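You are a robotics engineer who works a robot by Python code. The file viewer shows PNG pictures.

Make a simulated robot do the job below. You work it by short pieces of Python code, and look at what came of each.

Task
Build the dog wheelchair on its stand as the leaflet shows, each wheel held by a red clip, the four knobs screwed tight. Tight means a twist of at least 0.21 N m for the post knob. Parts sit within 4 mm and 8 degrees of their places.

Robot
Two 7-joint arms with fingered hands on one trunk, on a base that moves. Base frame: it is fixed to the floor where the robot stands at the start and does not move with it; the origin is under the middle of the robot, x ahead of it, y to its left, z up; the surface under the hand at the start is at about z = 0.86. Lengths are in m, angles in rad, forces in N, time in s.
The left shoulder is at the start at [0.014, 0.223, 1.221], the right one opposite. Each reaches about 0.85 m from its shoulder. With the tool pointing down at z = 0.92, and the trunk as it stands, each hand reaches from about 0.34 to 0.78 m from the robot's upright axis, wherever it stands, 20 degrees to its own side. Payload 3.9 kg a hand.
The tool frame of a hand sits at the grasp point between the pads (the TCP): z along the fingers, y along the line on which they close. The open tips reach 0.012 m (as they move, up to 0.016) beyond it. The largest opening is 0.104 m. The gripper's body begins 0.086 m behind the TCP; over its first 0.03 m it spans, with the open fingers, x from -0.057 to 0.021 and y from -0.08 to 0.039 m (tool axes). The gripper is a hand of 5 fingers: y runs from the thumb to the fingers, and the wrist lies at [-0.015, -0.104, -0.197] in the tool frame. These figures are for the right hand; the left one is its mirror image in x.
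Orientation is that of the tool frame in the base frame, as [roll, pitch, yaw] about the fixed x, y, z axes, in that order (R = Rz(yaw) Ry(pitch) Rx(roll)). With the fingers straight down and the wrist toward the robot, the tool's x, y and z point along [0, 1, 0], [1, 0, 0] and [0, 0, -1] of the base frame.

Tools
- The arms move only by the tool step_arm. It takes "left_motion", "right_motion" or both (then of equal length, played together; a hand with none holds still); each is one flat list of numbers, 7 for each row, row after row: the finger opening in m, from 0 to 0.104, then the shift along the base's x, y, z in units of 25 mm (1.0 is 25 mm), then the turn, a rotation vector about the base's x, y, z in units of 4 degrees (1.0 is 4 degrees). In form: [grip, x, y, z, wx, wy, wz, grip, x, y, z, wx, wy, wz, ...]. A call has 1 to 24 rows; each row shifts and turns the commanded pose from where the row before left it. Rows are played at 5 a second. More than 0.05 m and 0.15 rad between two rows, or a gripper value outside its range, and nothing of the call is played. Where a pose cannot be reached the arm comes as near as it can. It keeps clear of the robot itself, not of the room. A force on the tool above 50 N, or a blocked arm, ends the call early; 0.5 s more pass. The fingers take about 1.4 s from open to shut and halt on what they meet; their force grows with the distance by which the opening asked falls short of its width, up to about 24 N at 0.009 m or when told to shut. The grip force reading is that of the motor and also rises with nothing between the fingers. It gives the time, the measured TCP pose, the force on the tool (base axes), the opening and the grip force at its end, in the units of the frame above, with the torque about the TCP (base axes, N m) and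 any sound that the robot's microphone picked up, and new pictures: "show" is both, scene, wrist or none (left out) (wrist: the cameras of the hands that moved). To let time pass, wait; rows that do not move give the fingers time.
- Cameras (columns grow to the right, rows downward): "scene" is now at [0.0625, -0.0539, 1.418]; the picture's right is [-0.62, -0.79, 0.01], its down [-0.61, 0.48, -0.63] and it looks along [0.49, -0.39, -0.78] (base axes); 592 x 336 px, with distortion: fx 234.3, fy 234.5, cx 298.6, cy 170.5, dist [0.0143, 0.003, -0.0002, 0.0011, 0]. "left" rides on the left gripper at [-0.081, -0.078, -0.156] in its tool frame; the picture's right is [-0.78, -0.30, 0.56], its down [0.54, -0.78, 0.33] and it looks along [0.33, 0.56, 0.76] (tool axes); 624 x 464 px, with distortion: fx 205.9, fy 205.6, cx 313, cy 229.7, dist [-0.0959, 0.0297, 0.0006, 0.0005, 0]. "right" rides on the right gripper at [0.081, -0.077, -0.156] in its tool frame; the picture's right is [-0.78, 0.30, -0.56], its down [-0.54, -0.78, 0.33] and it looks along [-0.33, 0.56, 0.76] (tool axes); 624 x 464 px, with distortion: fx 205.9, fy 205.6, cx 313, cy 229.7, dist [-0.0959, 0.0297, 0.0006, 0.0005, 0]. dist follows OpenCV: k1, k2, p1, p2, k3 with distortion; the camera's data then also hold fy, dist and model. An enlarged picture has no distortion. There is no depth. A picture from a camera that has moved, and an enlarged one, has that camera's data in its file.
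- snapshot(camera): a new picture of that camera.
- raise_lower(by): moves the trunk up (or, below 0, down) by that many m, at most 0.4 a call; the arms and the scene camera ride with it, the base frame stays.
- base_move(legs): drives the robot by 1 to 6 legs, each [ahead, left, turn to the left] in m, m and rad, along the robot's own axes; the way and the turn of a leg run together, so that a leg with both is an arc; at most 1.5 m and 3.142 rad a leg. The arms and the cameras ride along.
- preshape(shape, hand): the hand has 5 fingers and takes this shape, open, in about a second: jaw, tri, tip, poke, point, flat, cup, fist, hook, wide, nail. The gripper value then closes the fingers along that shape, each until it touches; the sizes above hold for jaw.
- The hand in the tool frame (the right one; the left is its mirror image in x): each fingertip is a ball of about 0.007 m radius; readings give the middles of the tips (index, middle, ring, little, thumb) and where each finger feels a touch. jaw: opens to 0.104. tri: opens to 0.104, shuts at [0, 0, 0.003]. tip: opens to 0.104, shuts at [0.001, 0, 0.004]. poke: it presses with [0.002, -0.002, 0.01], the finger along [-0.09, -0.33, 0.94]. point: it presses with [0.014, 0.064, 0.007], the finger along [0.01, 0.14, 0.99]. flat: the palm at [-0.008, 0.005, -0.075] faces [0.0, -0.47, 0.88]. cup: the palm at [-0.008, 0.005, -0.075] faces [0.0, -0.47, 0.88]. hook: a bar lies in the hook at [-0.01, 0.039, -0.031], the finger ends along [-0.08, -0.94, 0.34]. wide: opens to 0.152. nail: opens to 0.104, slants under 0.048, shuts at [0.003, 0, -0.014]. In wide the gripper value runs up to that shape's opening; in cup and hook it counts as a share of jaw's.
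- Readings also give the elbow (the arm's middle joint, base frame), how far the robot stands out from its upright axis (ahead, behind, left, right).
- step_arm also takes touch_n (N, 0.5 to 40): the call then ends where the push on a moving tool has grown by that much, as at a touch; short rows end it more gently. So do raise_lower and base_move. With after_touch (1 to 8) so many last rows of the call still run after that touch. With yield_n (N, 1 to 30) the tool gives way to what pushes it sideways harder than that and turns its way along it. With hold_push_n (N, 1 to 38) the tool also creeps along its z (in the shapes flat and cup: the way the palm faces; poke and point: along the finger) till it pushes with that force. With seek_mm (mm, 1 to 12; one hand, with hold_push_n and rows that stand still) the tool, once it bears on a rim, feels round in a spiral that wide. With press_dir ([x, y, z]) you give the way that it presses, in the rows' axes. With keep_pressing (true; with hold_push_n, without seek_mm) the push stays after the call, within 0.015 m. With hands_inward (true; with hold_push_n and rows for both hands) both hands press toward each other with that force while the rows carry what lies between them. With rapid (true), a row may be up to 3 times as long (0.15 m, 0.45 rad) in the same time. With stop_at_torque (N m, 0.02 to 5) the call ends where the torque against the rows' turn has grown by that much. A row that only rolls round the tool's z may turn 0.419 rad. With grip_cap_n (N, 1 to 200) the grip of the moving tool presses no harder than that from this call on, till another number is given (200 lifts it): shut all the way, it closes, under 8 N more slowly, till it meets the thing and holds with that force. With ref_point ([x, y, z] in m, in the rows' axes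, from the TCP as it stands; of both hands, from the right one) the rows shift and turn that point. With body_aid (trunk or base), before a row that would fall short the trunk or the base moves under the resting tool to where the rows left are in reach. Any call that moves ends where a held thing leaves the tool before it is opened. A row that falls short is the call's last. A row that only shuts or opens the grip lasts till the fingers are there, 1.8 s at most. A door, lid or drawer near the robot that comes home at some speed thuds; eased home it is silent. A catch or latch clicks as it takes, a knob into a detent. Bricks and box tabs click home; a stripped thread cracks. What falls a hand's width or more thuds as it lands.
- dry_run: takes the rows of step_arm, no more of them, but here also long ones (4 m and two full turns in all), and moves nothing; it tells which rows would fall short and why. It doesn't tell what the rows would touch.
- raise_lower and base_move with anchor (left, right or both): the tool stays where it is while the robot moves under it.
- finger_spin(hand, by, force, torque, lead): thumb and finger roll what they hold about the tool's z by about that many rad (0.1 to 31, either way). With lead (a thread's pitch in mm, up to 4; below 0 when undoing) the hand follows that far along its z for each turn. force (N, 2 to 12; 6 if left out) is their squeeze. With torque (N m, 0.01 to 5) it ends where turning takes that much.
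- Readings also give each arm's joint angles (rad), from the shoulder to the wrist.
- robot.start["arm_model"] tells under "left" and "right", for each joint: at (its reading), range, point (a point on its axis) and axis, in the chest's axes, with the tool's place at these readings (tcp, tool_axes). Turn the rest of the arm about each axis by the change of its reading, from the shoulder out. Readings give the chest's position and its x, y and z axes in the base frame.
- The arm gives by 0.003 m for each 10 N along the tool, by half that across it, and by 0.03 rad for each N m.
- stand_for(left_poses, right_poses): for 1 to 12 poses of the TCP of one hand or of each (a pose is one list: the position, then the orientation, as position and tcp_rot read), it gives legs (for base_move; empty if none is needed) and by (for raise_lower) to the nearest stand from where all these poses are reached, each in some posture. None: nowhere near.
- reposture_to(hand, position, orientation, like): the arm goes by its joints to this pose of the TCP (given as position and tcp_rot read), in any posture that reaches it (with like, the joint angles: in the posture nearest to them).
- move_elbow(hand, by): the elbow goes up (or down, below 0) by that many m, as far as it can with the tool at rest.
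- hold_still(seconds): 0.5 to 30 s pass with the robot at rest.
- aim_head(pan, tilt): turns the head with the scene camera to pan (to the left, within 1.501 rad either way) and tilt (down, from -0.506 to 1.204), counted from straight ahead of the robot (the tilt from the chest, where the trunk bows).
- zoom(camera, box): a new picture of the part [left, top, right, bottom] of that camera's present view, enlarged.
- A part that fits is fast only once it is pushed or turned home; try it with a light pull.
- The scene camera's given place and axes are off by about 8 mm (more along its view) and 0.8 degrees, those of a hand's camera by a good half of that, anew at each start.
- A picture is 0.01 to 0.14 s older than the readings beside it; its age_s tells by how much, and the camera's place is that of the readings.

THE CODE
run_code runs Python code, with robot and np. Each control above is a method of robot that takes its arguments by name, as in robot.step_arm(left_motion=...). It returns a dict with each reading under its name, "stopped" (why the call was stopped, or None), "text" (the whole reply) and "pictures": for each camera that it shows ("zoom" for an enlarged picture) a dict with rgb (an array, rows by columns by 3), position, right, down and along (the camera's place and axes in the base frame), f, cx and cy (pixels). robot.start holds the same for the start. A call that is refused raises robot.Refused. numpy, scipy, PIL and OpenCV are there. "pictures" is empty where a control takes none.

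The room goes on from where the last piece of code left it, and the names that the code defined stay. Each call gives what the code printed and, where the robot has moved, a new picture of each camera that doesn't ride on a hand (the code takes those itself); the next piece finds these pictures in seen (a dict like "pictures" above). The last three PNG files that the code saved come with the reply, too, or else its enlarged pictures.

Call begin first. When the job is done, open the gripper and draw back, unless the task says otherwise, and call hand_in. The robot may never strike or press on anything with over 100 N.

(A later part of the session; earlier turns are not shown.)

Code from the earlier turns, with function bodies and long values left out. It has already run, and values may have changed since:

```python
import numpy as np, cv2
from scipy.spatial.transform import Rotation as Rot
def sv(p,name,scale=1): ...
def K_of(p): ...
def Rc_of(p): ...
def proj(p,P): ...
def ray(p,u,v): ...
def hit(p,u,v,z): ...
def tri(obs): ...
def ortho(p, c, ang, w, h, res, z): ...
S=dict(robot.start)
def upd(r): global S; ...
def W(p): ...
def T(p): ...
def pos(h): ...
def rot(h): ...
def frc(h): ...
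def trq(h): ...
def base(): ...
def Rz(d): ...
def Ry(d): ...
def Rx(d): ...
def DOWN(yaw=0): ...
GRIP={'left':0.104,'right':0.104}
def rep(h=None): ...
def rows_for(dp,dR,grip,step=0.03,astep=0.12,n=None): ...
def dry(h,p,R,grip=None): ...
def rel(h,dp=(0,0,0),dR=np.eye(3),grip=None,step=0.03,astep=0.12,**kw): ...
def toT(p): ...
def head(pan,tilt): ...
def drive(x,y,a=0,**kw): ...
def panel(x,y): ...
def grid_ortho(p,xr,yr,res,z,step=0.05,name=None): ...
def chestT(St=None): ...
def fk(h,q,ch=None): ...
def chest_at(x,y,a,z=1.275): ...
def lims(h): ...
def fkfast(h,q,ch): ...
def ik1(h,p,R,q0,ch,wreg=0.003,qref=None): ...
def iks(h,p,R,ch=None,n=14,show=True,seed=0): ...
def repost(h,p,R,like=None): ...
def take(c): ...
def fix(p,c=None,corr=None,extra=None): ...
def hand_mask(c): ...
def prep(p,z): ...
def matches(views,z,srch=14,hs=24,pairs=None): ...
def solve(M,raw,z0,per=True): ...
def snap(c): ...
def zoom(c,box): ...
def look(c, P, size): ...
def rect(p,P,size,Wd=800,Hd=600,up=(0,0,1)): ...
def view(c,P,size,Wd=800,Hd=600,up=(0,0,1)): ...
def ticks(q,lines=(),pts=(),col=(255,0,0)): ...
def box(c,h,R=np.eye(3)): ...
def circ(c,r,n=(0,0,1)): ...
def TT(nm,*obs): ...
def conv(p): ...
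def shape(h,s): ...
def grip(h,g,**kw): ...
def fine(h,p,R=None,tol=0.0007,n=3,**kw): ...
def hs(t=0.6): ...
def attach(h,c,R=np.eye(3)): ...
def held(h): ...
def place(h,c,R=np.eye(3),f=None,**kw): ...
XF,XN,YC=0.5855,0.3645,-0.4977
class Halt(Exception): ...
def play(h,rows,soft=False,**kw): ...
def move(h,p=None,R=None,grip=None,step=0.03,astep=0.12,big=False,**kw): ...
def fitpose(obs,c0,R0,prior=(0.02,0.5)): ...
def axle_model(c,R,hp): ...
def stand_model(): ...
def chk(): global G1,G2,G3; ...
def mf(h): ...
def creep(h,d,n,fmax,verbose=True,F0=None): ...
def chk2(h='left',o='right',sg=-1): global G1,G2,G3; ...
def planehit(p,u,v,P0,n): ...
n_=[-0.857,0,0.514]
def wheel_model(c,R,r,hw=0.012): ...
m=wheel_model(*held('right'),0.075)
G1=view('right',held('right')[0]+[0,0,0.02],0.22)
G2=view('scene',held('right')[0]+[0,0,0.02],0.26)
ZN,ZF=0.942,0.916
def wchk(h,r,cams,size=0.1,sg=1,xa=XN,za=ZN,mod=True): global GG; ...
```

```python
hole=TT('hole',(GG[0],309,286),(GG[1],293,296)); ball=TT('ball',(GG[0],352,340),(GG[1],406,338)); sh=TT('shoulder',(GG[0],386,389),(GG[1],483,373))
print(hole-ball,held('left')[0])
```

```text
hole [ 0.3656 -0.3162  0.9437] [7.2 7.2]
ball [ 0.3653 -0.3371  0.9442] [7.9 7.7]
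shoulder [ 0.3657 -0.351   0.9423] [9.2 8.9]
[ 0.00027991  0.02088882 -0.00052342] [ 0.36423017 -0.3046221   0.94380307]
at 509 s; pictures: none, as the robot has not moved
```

```python
rel('left',[-0.0003,-0.013,0.0003],step=0.003,touch_n=3); hs(0.5); rep('left')
wchk('left',0.075,['right','scene'],size=0.06,mod=False)
```

```text
left p [ 0.3625 -0.3179  1.0072] y [-0.007 -1.    -0.008] z [-0.005  0.008 -1.   ] F [ 0.8 -0.6 -1.5] M [ 0.   -0.03  0.04] gap 0.0175 gf 19.7 el [ 0.12 -0.05  1.19]
{'left_mean force': [0.36, 0.03, -1.52], 'left_touch': [[-0.0087, 0.0093, 0.0043], [0.0101, 0.011, 0.0042], None, None, [0.0009, -0.0139, 0.0024]], 'right_mean force': [0.41, -0.21, -1.69], 'right_touch': [[0.0079, 0.0122, 0.0043], [-0.0093, 0.0115, 0.0038], None, None, [0.0005, -0.0123, 0.003]]}
at 512 s; pictures: scene, a.png
```

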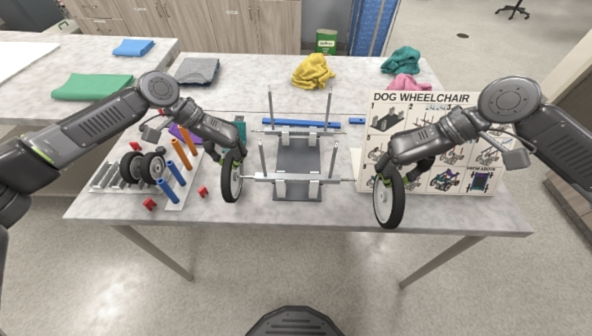

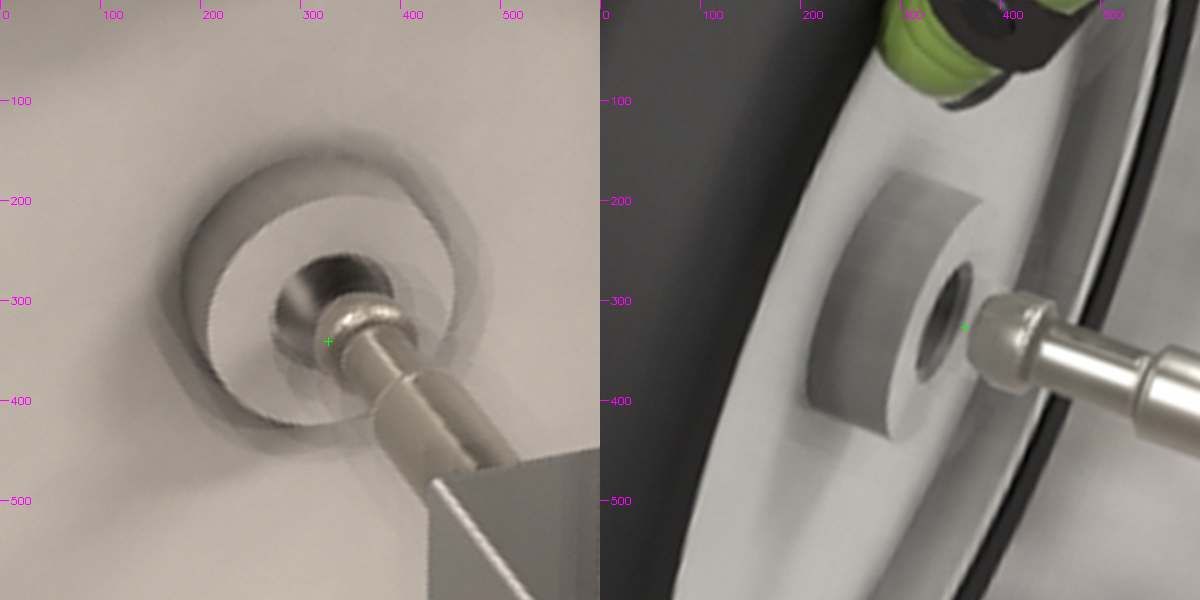

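```python
hs(1); FL0=mf('left')
creep('left',[0,-0.003,0],9,4,F0=FL0)
G1=view('right',[XN,-0.36,1.0],0.22); G2=view('scene',[XN,-0.37,1.0],0.25)
sv(np.hstack([ticks(G1),ticks(G2)]),'a.png'); print(held('left')[0])
```

```text
[ 0.3627 -0.3204  1.0068] [-0.1  0.3 -2.1] [ 0.03 -0.01  0.02] 
[ 0.3618 -0.3251  1.0061] [-0.3  0.  -1.5] [ 0.04 -0.03 -0.02] 
[ 0.3617 -0.3267  1.0077] [ 0.  -0.2 -1.9] [-0.04  0.03  0.02] 
[ 0.3623 -0.3307  1.0069] [ 0.3  0.  -2. ] [-0.02  0.02 -0.03] 
[ 0.3623 -0.333   1.0072] [ 0.1  0.  -1.8] [-0.    0.01  0.  ] 
[ 0.3614 -0.3377  1.0076] [-0.1  0.2 -2.2] [ 0.   -0.01 -0.03] 
[ 0.3627 -0.3388  1.0077] [-0.5 -0.1 -1.9] [ 0.01 -0.02 -0.01] 
[ 0.3618 -0.3419  1.0077] [ 0.3  0.4 -2.4] [0.04 0.01 0.02] 
[ 0.3625 -0.3438  1.0076] [-0.  -0.4 -1.8] [-0.    0.03  0.  ] 
[ 0.36366328 -0.34270436  0.94470307]
at 521 s; pictures: scene, a.png
```

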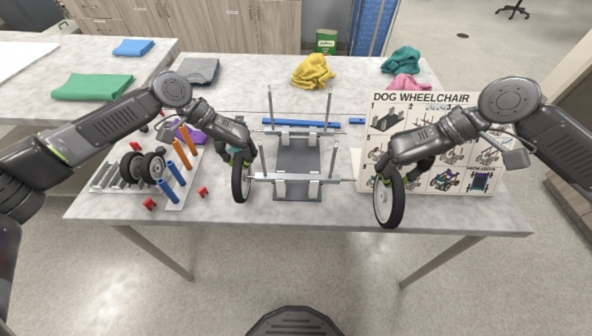

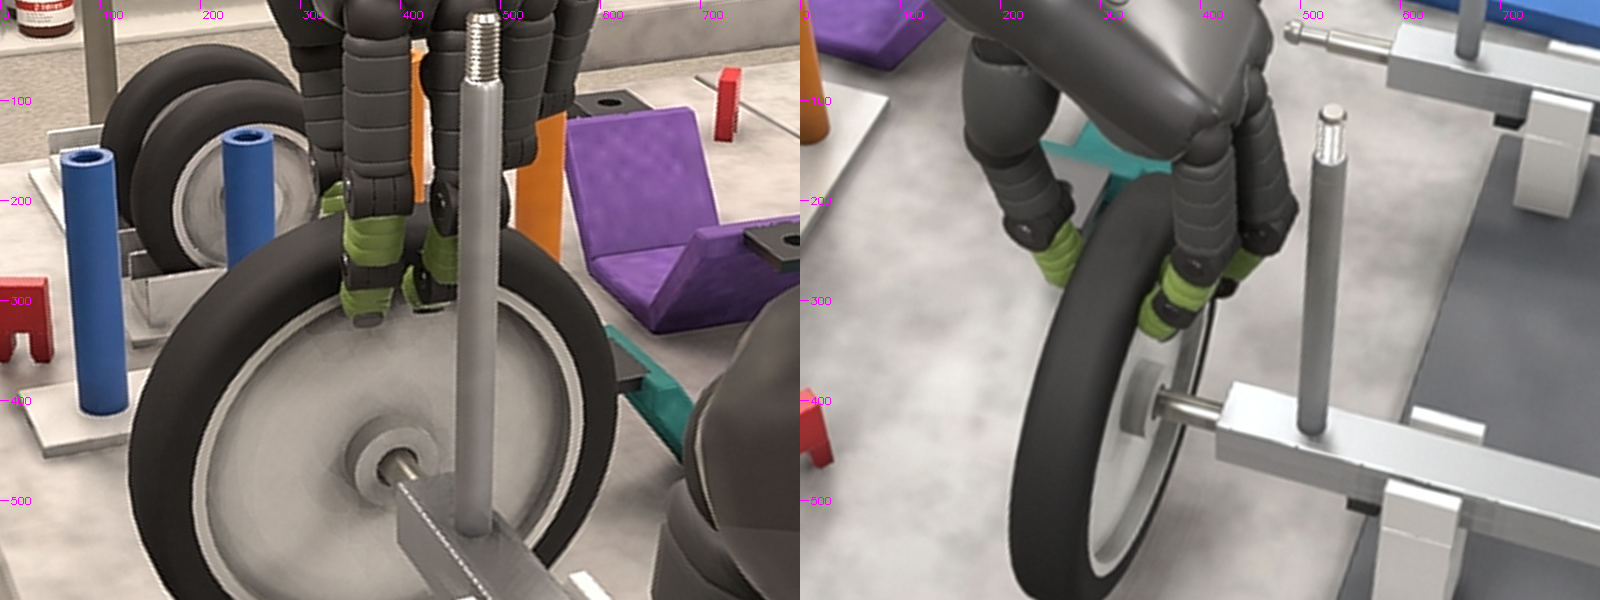

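```python
creep('left',[0,-0.0035,0],2,4,F0=FL0)
place('right',[0.26,-0.72,1.03],step=0.02); hs(0.5)
tg=[0.40,-0.672,0.925]
G1=view('scene',tg,0.16,600,700); G2=view('right',tg,0.16,600,700); G3=view('left',tg,0.16,600,700)
sv(np.hstack([ticks(G1),ticks(G2),ticks(G3)]),'a.png')
for g in (G1,G2,G3): print(g['position'])
```

```text
[ 0.3601 -0.3482  1.0063] [ 0.1 -0.3 -2.2] [-0.03 -0.01  0.  ] 
[ 0.3622 -0.3522  1.0065] [ 0.2  0.2 -2.5] [ 0.01 -0.04  0.02] 
[-0.02781834 -0.50633489  1.47619813]
[ 0.17277102 -0.80368446  1.2456092 ]
[ 0.27801658 -0.27488322  1.16369718]
at 525 s; pictures: scene, a.png
```

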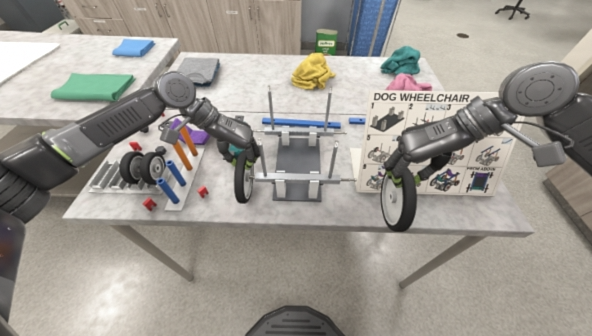

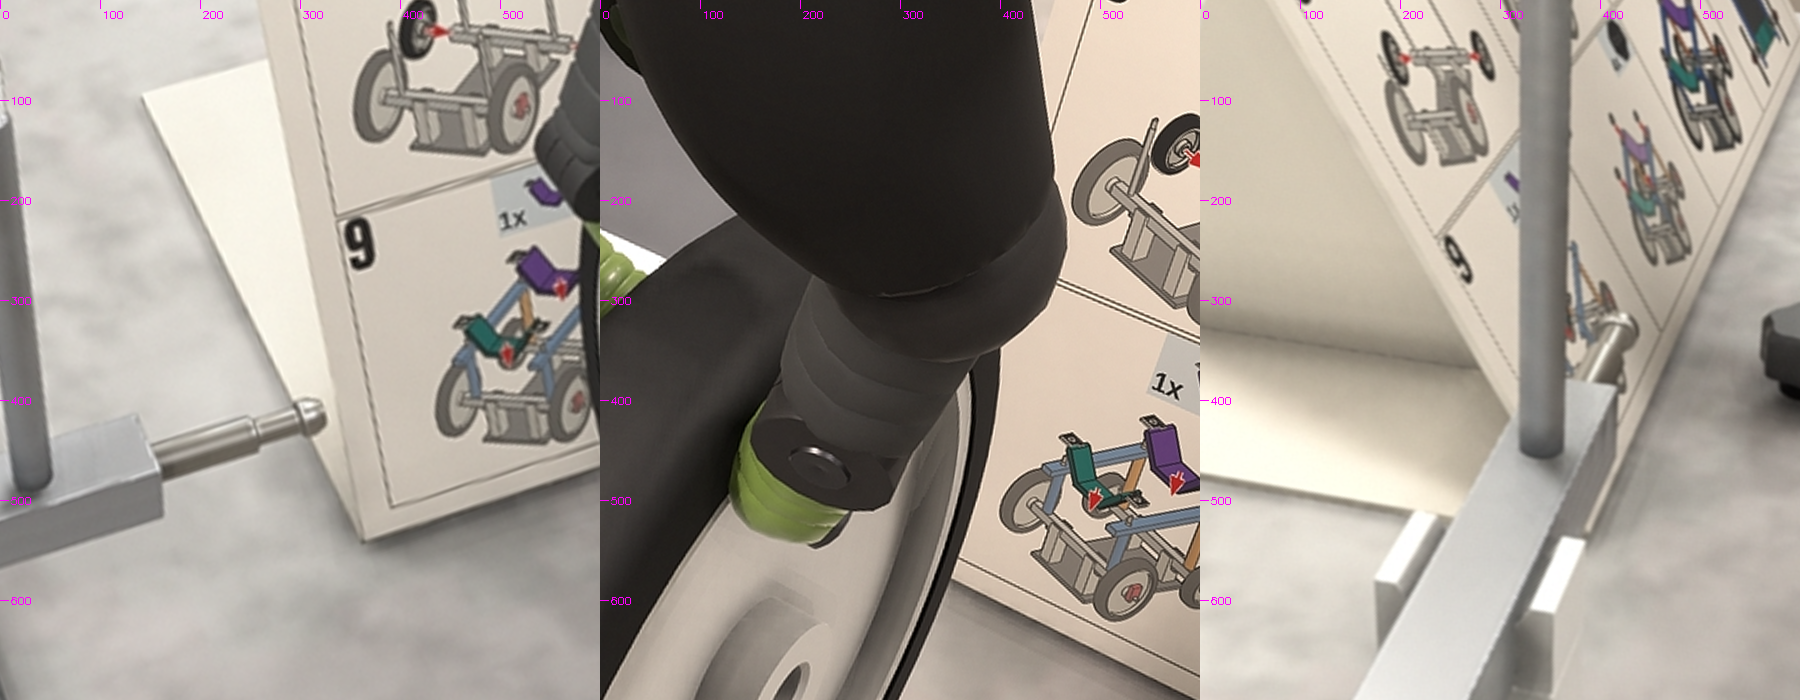

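```python
a=TT('corner',(G1,364,540),(G3,389,533)); b=TT('frame 9',(G1,337,219),(G3,238,238)); c=TT('frame 9/10 bottom',(G1,390,508),(G3,410,470)) 
TT('ball',(G1,309,417),(G3,417,333)); TT('bar top front',(G1,161,476),(G3,417,386))
print(planehit(G1,325,415,[0.3655,0,0],[1,0,0]),hit(G1,325,415,0.9425))
for q,u,v in [(G1,262,0),(G1,303,226),(G1,337,219),(G1,358,520)]: print(planehit(q,u,v,b,n_).round(4))
print(hit(G1,364,540,0.861))
```

```text
corner [ 0.3767 -0.6822  0.8633] [0.6 0.6]
frame 9 [ 0.4236 -0.6917  0.9453] [1. 1.]
frame 9/10 bottom [ 0.3722 -0.6877  0.8819] [0.7 0.7]
ball [ 0.3658 -0.6612  0.9416] [0.2 0.2]
bar top front [ 0.3549 -0.6181  0.9521] [3.4 3.7]
[ 0.3655     -0.66544904  0.94069112] [ 0.36417141 -0.66491157  0.9425    ]
[ 0.4559 -0.6831  0.9992]
[ 0.4238 -0.6821  0.9457]
[ 0.4234 -0.6917  0.945 ]
[ 0.3789 -0.6811  0.8708]
[ 0.37837831 -0.68291949  0.861     ]
at 525 s; pictures: none, as the robot has not moved
```

```python
sv_=np.array([0.513,0,0.858]); uv_=np.array([0.858,0,-0.513])
def tilt(d): return Rot.from_rotvec(sv_*np.radians(d)).as_matrix()
C0=np.array([0.3658,-0.682,0.942])
place('right',[0.30,-0.685,1.045],tilt(20),step=0.012,astep=0.05)
place('right',[0.37,-0.682,1.045],tilt(20),step=0.01,touch_n=3); hs(0.8); rep('right')
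def wv(size=0.24):
    global GG
    c,R=held('right'); m=wheel_model(c,R,0.075)
    GG=[view(k,c,size,600,600) for k in ['left','scene','right']]
    sv(np.hstack([ticks(g,m) for g in GG]),'a.png')
wv(0.2)
```

```text
right p [ 0.3735 -0.6927  1.1072] y [-0.292  0.939  0.181] z [-0.032  0.179 -0.983] F [-0.3  0.4 -1.1] M [-0.04  0.   -0.01] gap 0.019 gf 24.5 el [ 0.16 -0.92  1.18]
{'left_mean force': [-0.15, -0.01, -2.45], 'left_touch': [[-0.0081, 0.0101, 0.0041], [0.009, 0.01, 0.0043], None, None, [0.0003, -0.0133, 0.003]], 'right_mean force': [0.07, 0.32, -1.93], 'right_touch': [[0.0071, 0.012, 0.0046], [-0.0106, 0.0119, 0.0032], None, None, [-0.0004, -0.0124, 0.0019]]}
at 531 s; pictures: scene, a.png
```

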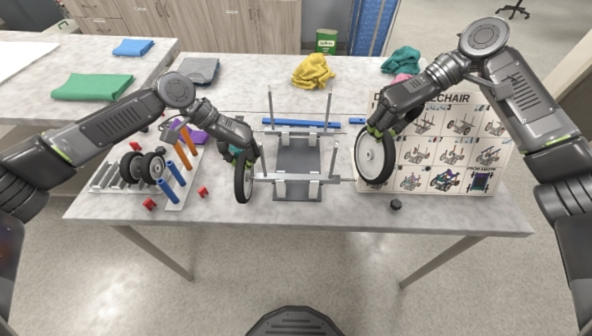

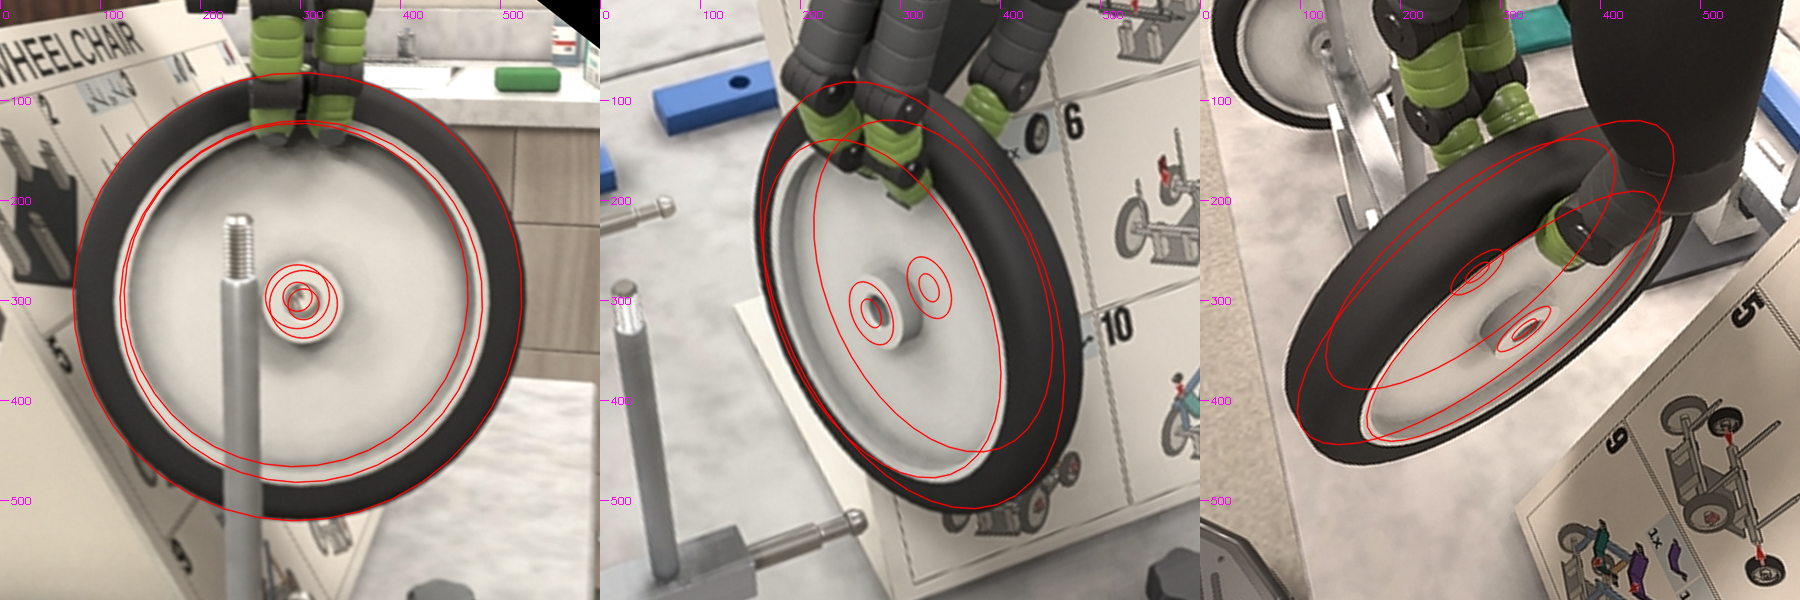

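```python
C0=np.array([0.3658,-0.6822,0.942])
place('right',C0+0.11*sv_,tilt(20),step=0.006,touch_n=3); hs(0.5); print(held('right')[0]-C0-0.11*sv_,mf('right'))
place('right',C0+0.083*sv_,tilt(20),step=0.004,touch_n=3); hs(0.5); print(held('right')[0]-C0-0.083*sv_,mf('right'))
def rv(size=0.14,tg=(0.385,-0.67,0.945),mod=False):
    global GG
    c,R=held('right'); m=wheel_model(c,R,0.075) if mod else []
    GG=[view(k,tg,size,600,600) for k in ['left','scene','right']]
    sv(np.hstack([ticks(g,m) for g in GG]),'a.png')
rv()
```

```text
[0.00112528 0.00047202 0.0006413 ] [-0.5927305   0.14550105 -1.74      ]
[-0.00083585 -0.0020949  -0.00017499] [ 0.19047601 -0.07628165 -2.17      ]
at 537 s; pictures: scene, a.png
```

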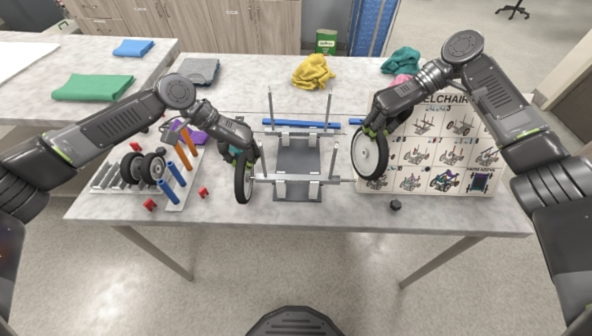

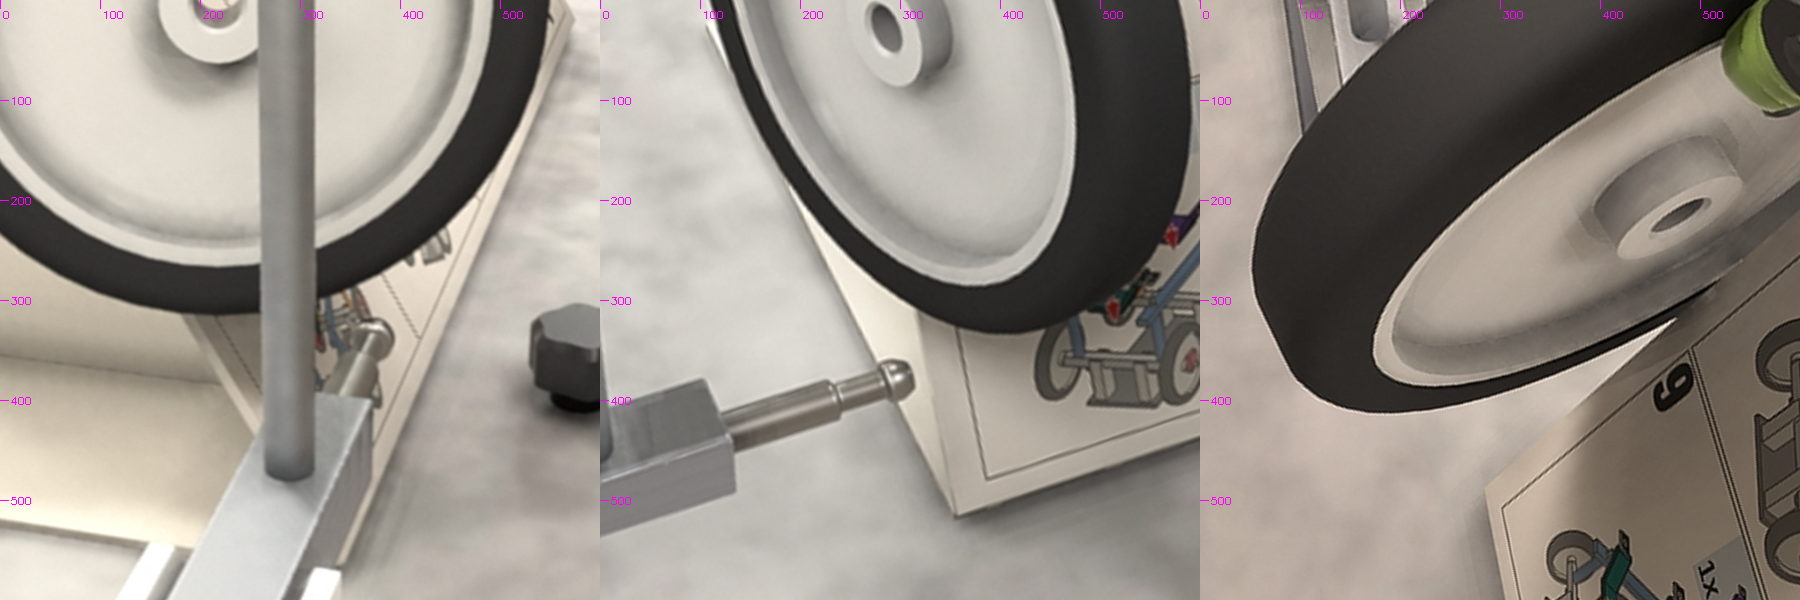

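```python
C0=np.array([0.3658,-0.6815,0.9425])
for s in (0.06,0.035,0.018):
    place('right',C0+s*sv_,tilt(20),step=0.003,touch_n=3); hs(0.5); print((held('right')[0]-C0-s*sv_).round(4),mf('right').round(1),trq('right').round(2))
    if S['stopped']: break
rv(0.1,(0.37,-0.67,0.95))
```

```text
[ 0.001   0.0006 -0.0006] [ 0.  -0.2 -1.8] [-0.03 -0.04 -0.02]
[ 0.0004 -0.001   0.0002] [ 0.1 -0.1 -2.1] [0.02 0.02 0.  ]
[0.0009 0.0005 0.0001] [ 0.3 -0.2 -1.7] [-0.02  0.   -0.01]
at 544 s; pictures: scene, a.png
```

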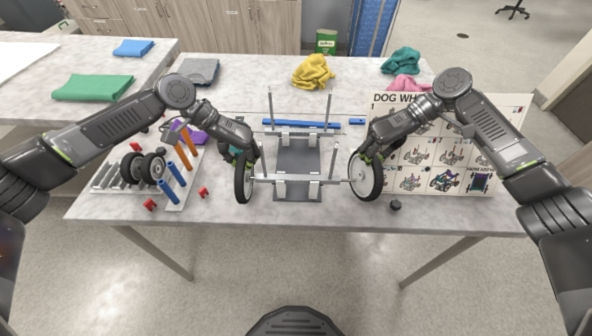

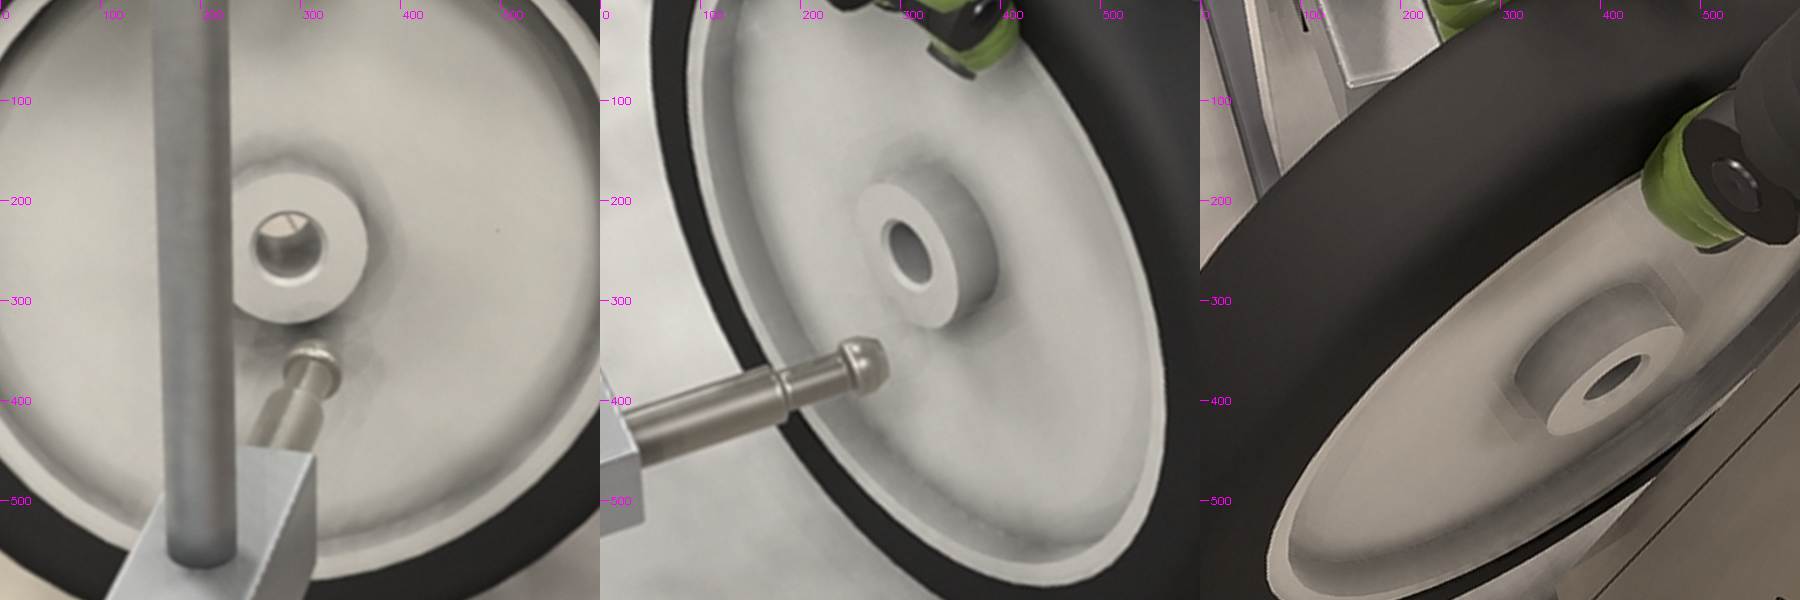

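```python
hole=TT('hole',(GG[0],289,247),(GG[1],307,254)); ball=TT('ball',(GG[0],312,370),(GG[1],258,367))
print(hole-ball)
d=ball+[0,-0.007,0]-hole; print(d)
rel('right',d,step=0.003,touch_n=3); hs(0.5); print(mf('right'))
rv(0.06,(0.366,-0.665,0.943))
```

```text
hole [ 0.3723 -0.6722  0.9585] [0.4 0.4]
ball [ 0.3656 -0.6605  0.9421] [1.6 1.6]
[ 0.00675254 -0.01166347  0.016347  ]
[-0.00675254  0.00466347 -0.016347  ]
[-0.06599816 -0.27229441 -2.02      ]
at 546 s; pictures: scene, a.png
```

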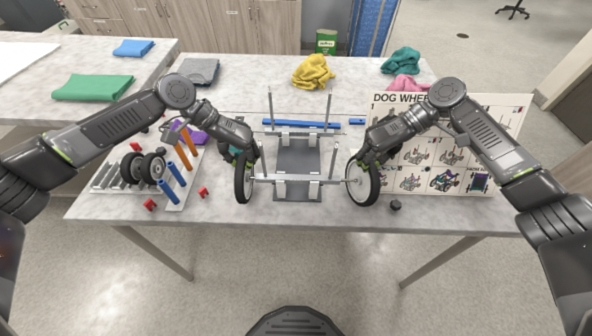

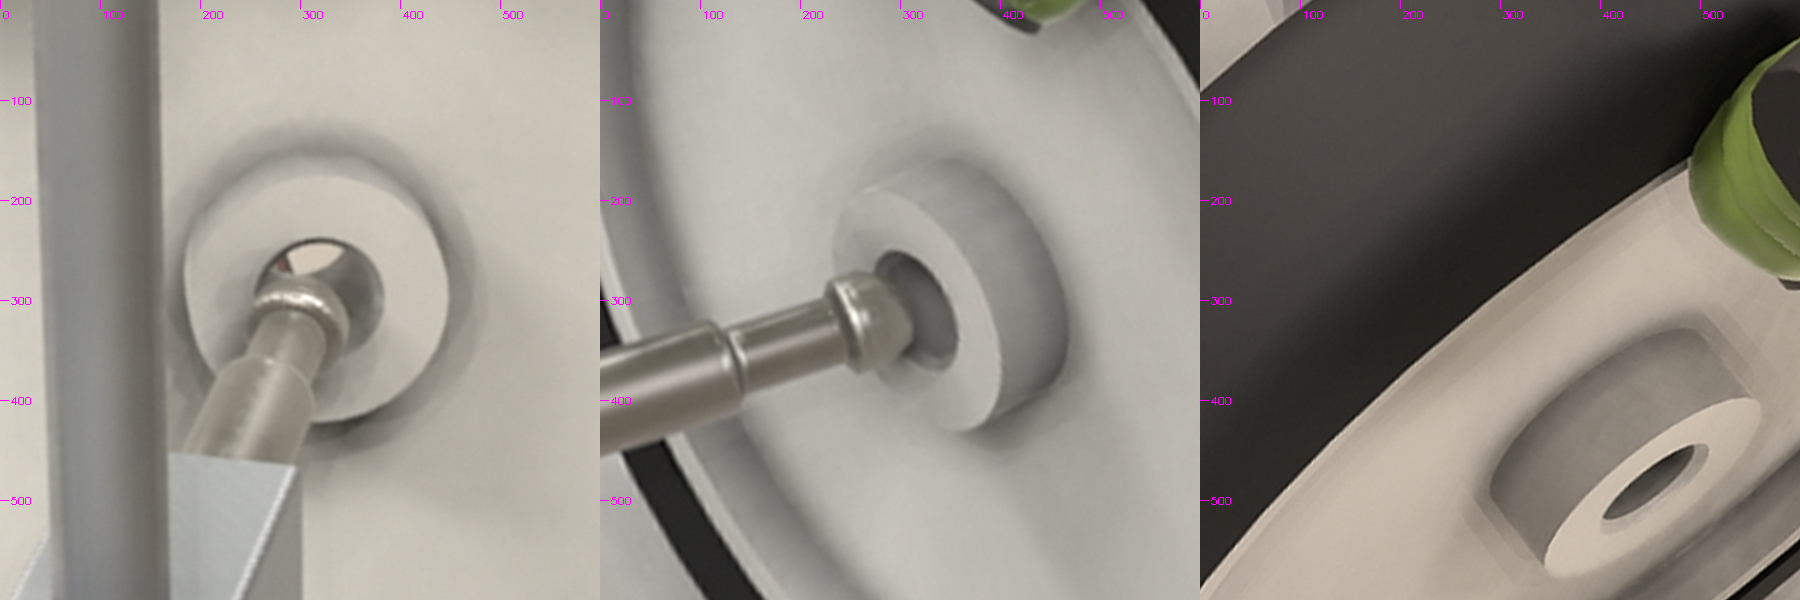

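```python
hole=TT('hole',(GG[0],320,296),(GG[1],315,311)); ball=TT('ball',(GG[0],299,318),(GG[1],257,322)); print(hole-ball)
def relp(h,dp,dR,P,**kw):
    p=pos(h); return rel(h,np.array(dp,float)+(dR-np.eye(3))@(p-np.array(P,float)),dR,**kw)
attach('right',hole+held('right')[1]@[0,-0.012,0],held('right')[1])
e=ball-hole; e[1]=0
for k,(dy,dt) in enumerate([(0.004,-5),(0.004,-6),(0.004,-6),(0.004,-3)]):
    c,R=held('right'); P=c+R@[0,0.012,0]
    relp('right',np.array([0,dy,0])+(e if k==0 else 0),tilt(dt),P,step=0.0015,astep=0.03,touch_n=4); st=S['stopped']; hs(0.5)
    print(held('right')[0].round(4),mf('right').round(1),trq('right').round(2),mf('left').round(1))
    if st: break
rv(0.1,(0.366,-0.655,0.943))
```

```text
hole [ 0.3641 -0.6658  0.9432] [0.7 0.7]
ball [ 0.3648 -0.6599  0.9437] [2.3 2.3]
[-0.0006917  -0.00598006 -0.00051636]
[ 0.3668 -0.6738  0.9435] [ 0.3 -0.1 -2.2] [-0.05  0.02  0.02] [-0.3  0.3 -2.5]
[ 0.3668 -0.6709  0.9429] [ 0.3 -0.4 -1.7] [-0.04 -0.03 -0.02] [ 0.3  0.7 -2.5]
[ 0.3652 -0.6665  0.9436] [ 0.2 -0.1 -2.3] [-0.02 -0.02  0.02] [ 0.1  0.  -2.4]
[ 0.3653 -0.6622  0.9442] [ 0.3 -0.  -2.5] [ 0.01 -0.02 -0.02] [ 0.3  0.2 -2.8]
at 554 s; pictures: scene, a.png
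```

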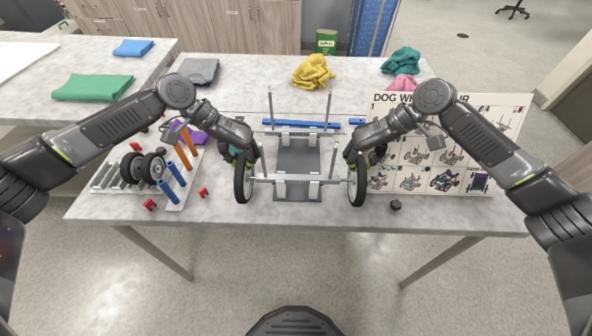

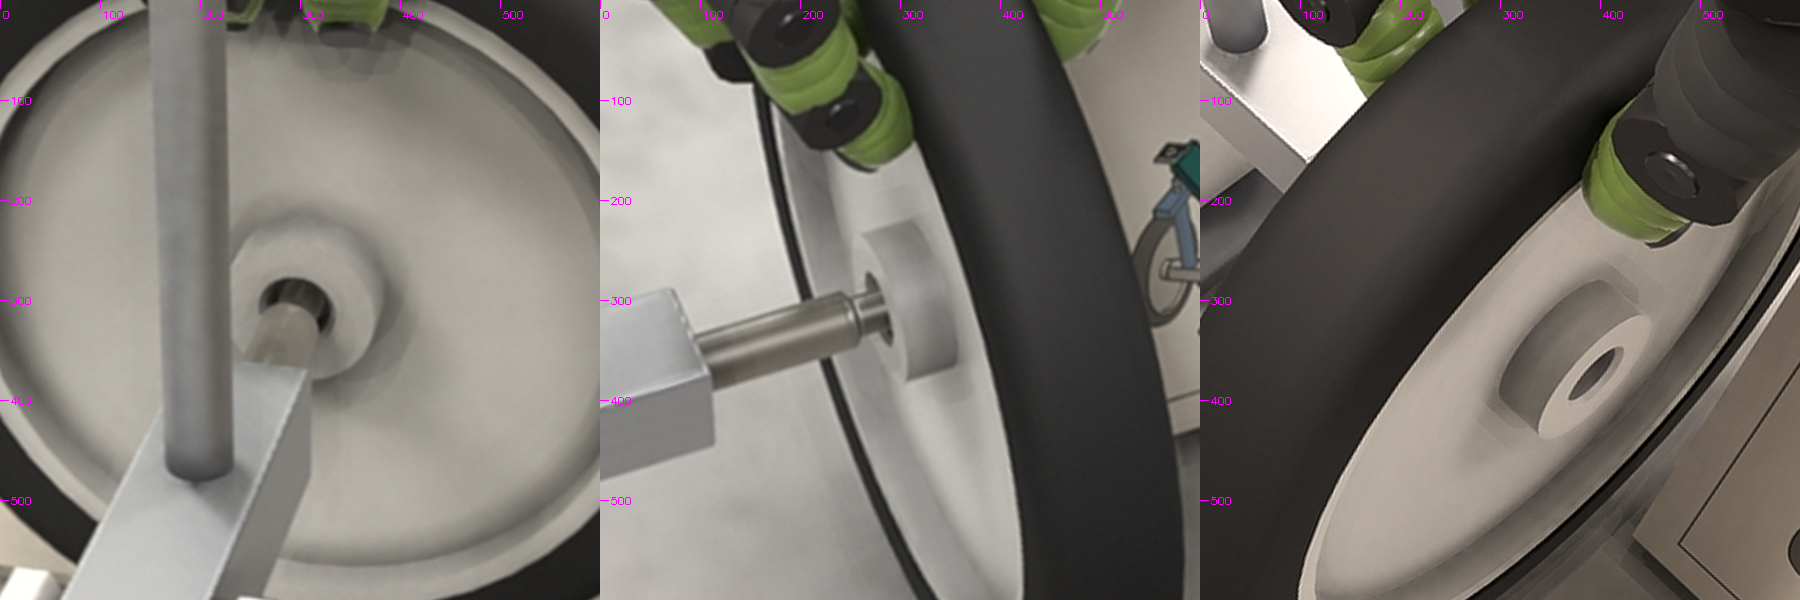

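```python
F0=np.array([0,0,-2.0])
creep('right',[0,0.004,-0.0002],4,3,F0=F0)
c,R=held('right'); print(c)
for k in range(3):
    c,R=held('right'); c[[0,2]]=[0.3655,0.943]
    relp('right',[0,0,0],Ry(-12),c,step=0.003,astep=0.05,touch_n=5); st=S['stopped']; hs(0.5); print(held('right')[0].round(4),mf('right').round(1),trq('right').round(2),mf('left').round(1))
    if st: break
rep('right')
rv(0.2,(0.366,-0.63,0.98))
```

```text
[ 0.3659 -0.6574  1.0088] [ 0.2 -0.3 -2.5] [-0.01  0.01 -0.01] 
[ 0.3649 -0.6531  1.0081] [ 0.3  0.2 -2.1] [-0.02 -0.02  0.01] 
[ 0.3666 -0.6507  1.0076] [ 0.6 -0.1 -2.1] [ 0.   -0.01 -0.03] 
[ 0.3671 -0.6459  1.0079] [ 0.3  0.4 -2. ] [0.01 0.05 0.05] 
[ 0.36527382 -0.64695327  0.94415362]
[ 0.3639 -0.6469  0.9431] [ 0.4 -0.2 -2.2] [ 0.   -0.03  0.  ] [ 0.3  0.2 -2.4]
[ 0.3647 -0.6472  0.943 ] [ 0.9 -0.  -1.8] [0.04 0.01 0.03] [ 0.1  0.  -2.2]
[ 0.3645 -0.6455  0.9444] [ 1.6 -0.  -2.2] [0.05 0.01 0.04] [ 0.8  0.6 -2.1]
right p [ 0.3284 -0.6448  0.997 ] y [-0.006  1.    -0.001] z [ 0.584  0.003 -0.812] F [ 1.2  0.2 -3.1] M [0.05 0.01 0.04] gap 0.0184 gf 22.4 el [ 0.04 -0.99  1.13]
{'left_mean force': [0.91, 0.25, -2.09], 'left_touch': [[-0.0101, 0.01, 0.0039], [0.0085, 0.0104, 0.0039], None, None, [0.0003, -0.0142, 0.0035]], 'right_mean force': [1.52, -0.62, -2.17], 'right_touch': [[0.0071, 0.0125, 0.0034], [-0.0087, 0.0117, 0.0038], None, None, [0.0006, -0.0115, 0.0012]]}
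at 564 s; pictures: scene, a.png
```

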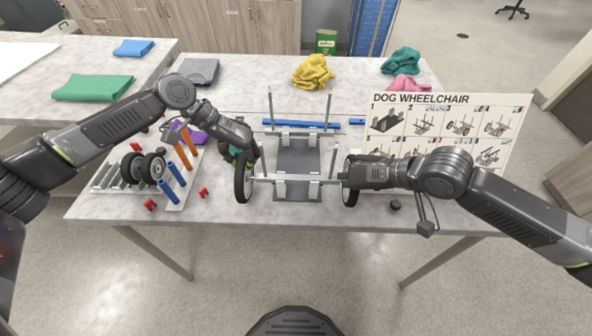

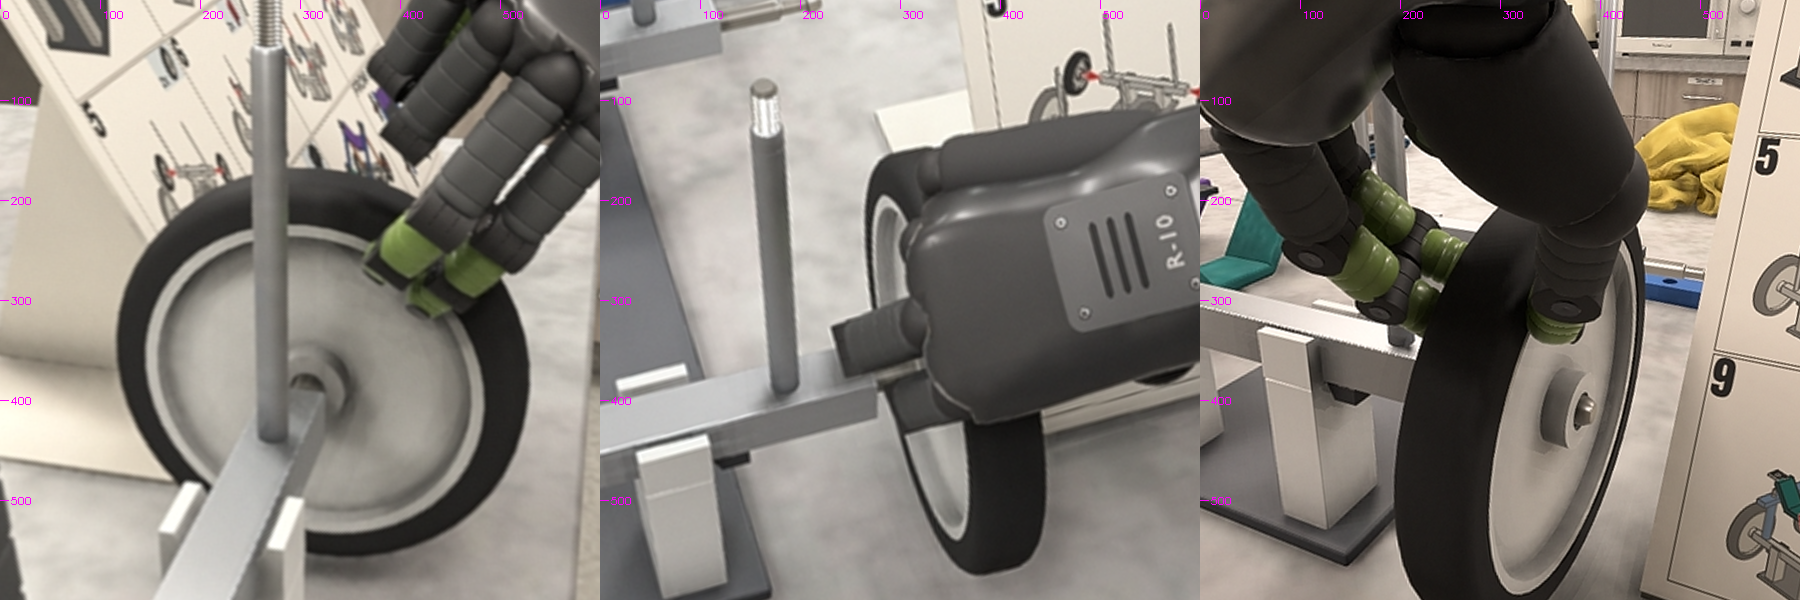

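```python
rel('right',[0.0008,0,0])
for k in range(3):
    c,R=held('left'); c[[0,2]]=[0.3652,0.943]
    relp('left',[0.0002,0,0],Ry(-11),c,step=0.003,astep=0.05,touch_n=5); st=S['stopped']; hs(0.5); print(held('left')[0].round(4),mf('left').round(1),trq('left').round(2),mf('right').round(1))
    if st: break
print('right'); creep('right',[0,0.003,0],7,1.5); print(held('right')[0])
print('left'); creep('left',[0,-0.003,0],7,1.5); print(held('left')[0])
G1=view('left',[XN,-0.35,0.942],0.08,600,600);G2=view('right',[XN,-0.645,0.942],0.08,600,600);G3=view('scene',[XN,YC,0.96],0.42,800,600)
sv(np.hstack([ticks(G1),ticks(G3),ticks(G2)]),'a.png')
```

```text
[ 0.3619 -0.3528  0.9445] [ 1.1  0.5 -1.8] [-0.04 -0.01  0.  ] [ 1.  -0.2 -2.1]
[ 0.3612 -0.351   0.9426] [ 0.7 -0.4 -0.8] [-0.04 -0.03  0.02] [ 1.1  0.3 -2.2]
[ 0.3629 -0.3506  0.9427] [ 1.  -0.2 -0.2] [-0.06 -0.01 -0.02] [ 1.1  0.2 -2.4]
right
[ 0.3287 -0.6437  0.9968] [ 1.5 -0.2 -2.4] [-0.01  0.02  0.  ] 
[ 0.3296 -0.6395  0.9965] [ 1.2 -0.2 -2.1] [0.01 0.03 0.01] 
[ 0.3283 -0.6371  0.9952] [ 1.1 -0.1 -2. ] [-0.01  0.03 -0.01] 
[ 0.3299 -0.634   0.9984] [ 0.8 -0.  -2. ] [-0.03  0.03  0.  ] 
[ 0.3299 -0.6306  0.997 ] [ 0.7  0.2 -2.2] [-0.01  0.04  0.05] 
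[ 0.3292 -0.6281  0.9961] [ 0.6 -1.9 -1.1] [-0.06  0.01 -0.06] 
[ 0.36522672 -0.62905135  0.94347643]
left
[ 0.3286 -0.3552  0.9956] [ 0.4  0.4 -1.3] [0.   0.02 0.01] 
[ 0.3272 -0.3572  0.9961] [ 0.7  0.5 -0.8] [-0.01  0.02 -0.01] 
[ 0.3284 -0.3611  0.9956] [ 0.8  0.6 -0.4] [-0.    0.01  0.01] 
[ 0.3291 -0.365   0.9954] [ 0.5  0.2 -0. ] [-0.05 -0.02  0.02] 
[ 0.3278 -0.3684  0.9966] [ 0.8  0.4 -0.8] [ 0.01 -0.03  0.02] 
[ 0.3299 -0.3681  0.9958] [-0.1  2.6  0.4] [ 0.07 -0.01  0.07] 
[ 0.36513276 -0.36698634  0.94365838]
at 582 s; pictures: scene, a.png
```

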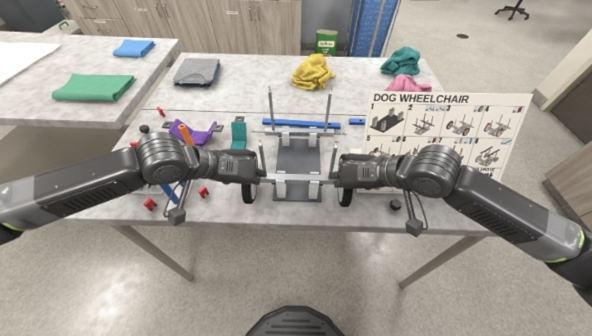

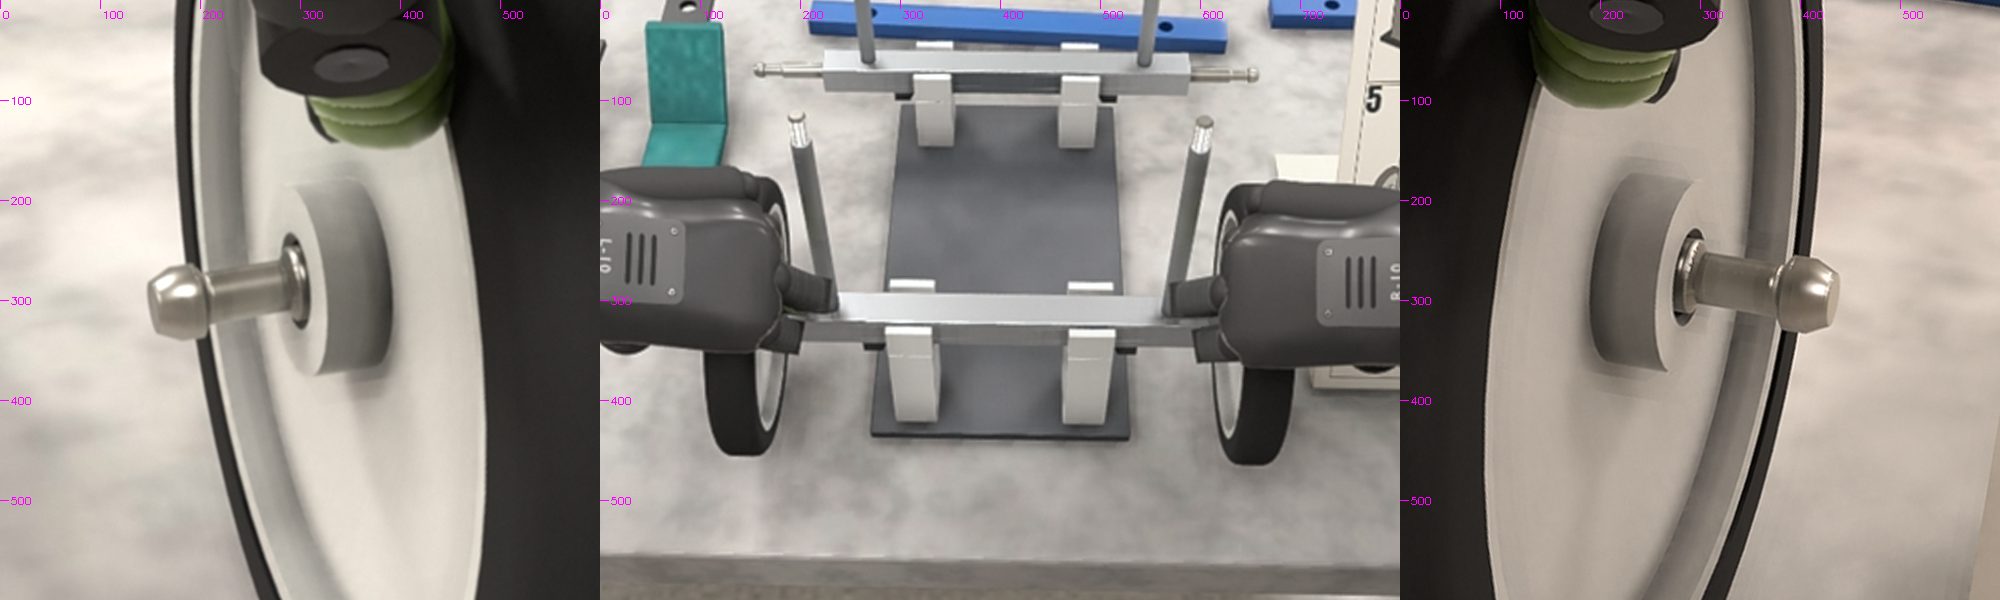

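```python
def play2(rl,rr,**kw):
    assert len(rl)==len(rr)
    for i in range(0,len(rl),24):
        r=upd(robot.step_arm(left_motion=[x for row in rl[i:i+24] for x in row],right_motion=[x for row in rr[i:i+24] for x in row],**kw))
        bad=[k+' '+str(r[k]) for k in r if 'out of reach' in k or 'leant' in k]
        if bad: rep(); raise Halt(str(bad))
        if r['stopped']: print('stopped',r['stopped']); break
    return r
def rel2(dl,dr,n,gl=None,gr=None,Rl=np.eye(3),Rr=np.eye(3),**kw):
    if gl is not None: GRIP['left']=gl
    if gr is not None: GRIP['right']=gr
    return play2(rows_for(np.array(dl,float),Rl,GRIP['left'],n=n),rows_for(np.array(dr,float),Rr,GRIP['right'],n=n),**kw)
rel2([0,0.001,0],[0,-0.001,0],2)
rel2([0,0,0],[0,0,0],1,0.044,0.044); hs(1); rep()
rel2(-rot('left')[:,2]*0.05,-rot('right')[:,2]*0.05,6); rep()
G1=view('left',[XN,-0.35,0.942],0.08,600,600);G2=view('right',[XN,-0.645,0.942],0.08,600,600);G3=view('scene',[XN,YC,0.96],0.42,800,600)
sv(np.hstack([ticks(G1),ticks(G3),ticks(G2)]),'a.png')
```

```text
left p [ 0.3274 -0.3689  0.996 ] y [-0.001 -1.    -0.006] z [ 0.54   0.004 -0.842] F [ 0.6 -0.1  0.1] M [ 0.    0.   -0.01] gap 0.0426 gf 0.2 el [ 0.07 -0.01  1.17]
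right p [ 0.3287 -0.6281  0.9962] y [-0.006  1.    -0.002] z [ 0.583  0.002 -0.812] F [ 0.2 -0.3  0.4] M [ 0.01 -0.02  0.  ] gap 0.0443 gf 0.1 el [ 0.06 -0.98  1.12]
{'left_mean force': [0.19, -0.26, 0.08], 'right_mean force': [0.2, 0.2, -0.02]}
left p [ 0.3013 -0.3697  1.0373] y [-0.001 -1.    -0.006] z [ 0.54   0.004 -0.842] F [-0.4 -0.1 -0.5] M [-0.01 -0.01  0.03] gap 0.0426 gf 0.1 el [ 0.06 -0.01  1.19]
right p [ 0.3008 -0.6277  1.0371] y [-0.006  1.    -0.002] z [ 0.583  0.002 -0.812] F [-0.6  0.4 -0.4] M [0.01 0.05 0.  ] gap 0.0443 gf 0.0 el [ 0.05 -0.99  1.13]
{"left joints allow a turn about the tool's z of": [4.014, -2.793], "right joints allow a turn about the tool's z of": [1.92, -4.014]}
at 587 s; pictures: scene, a.png
```

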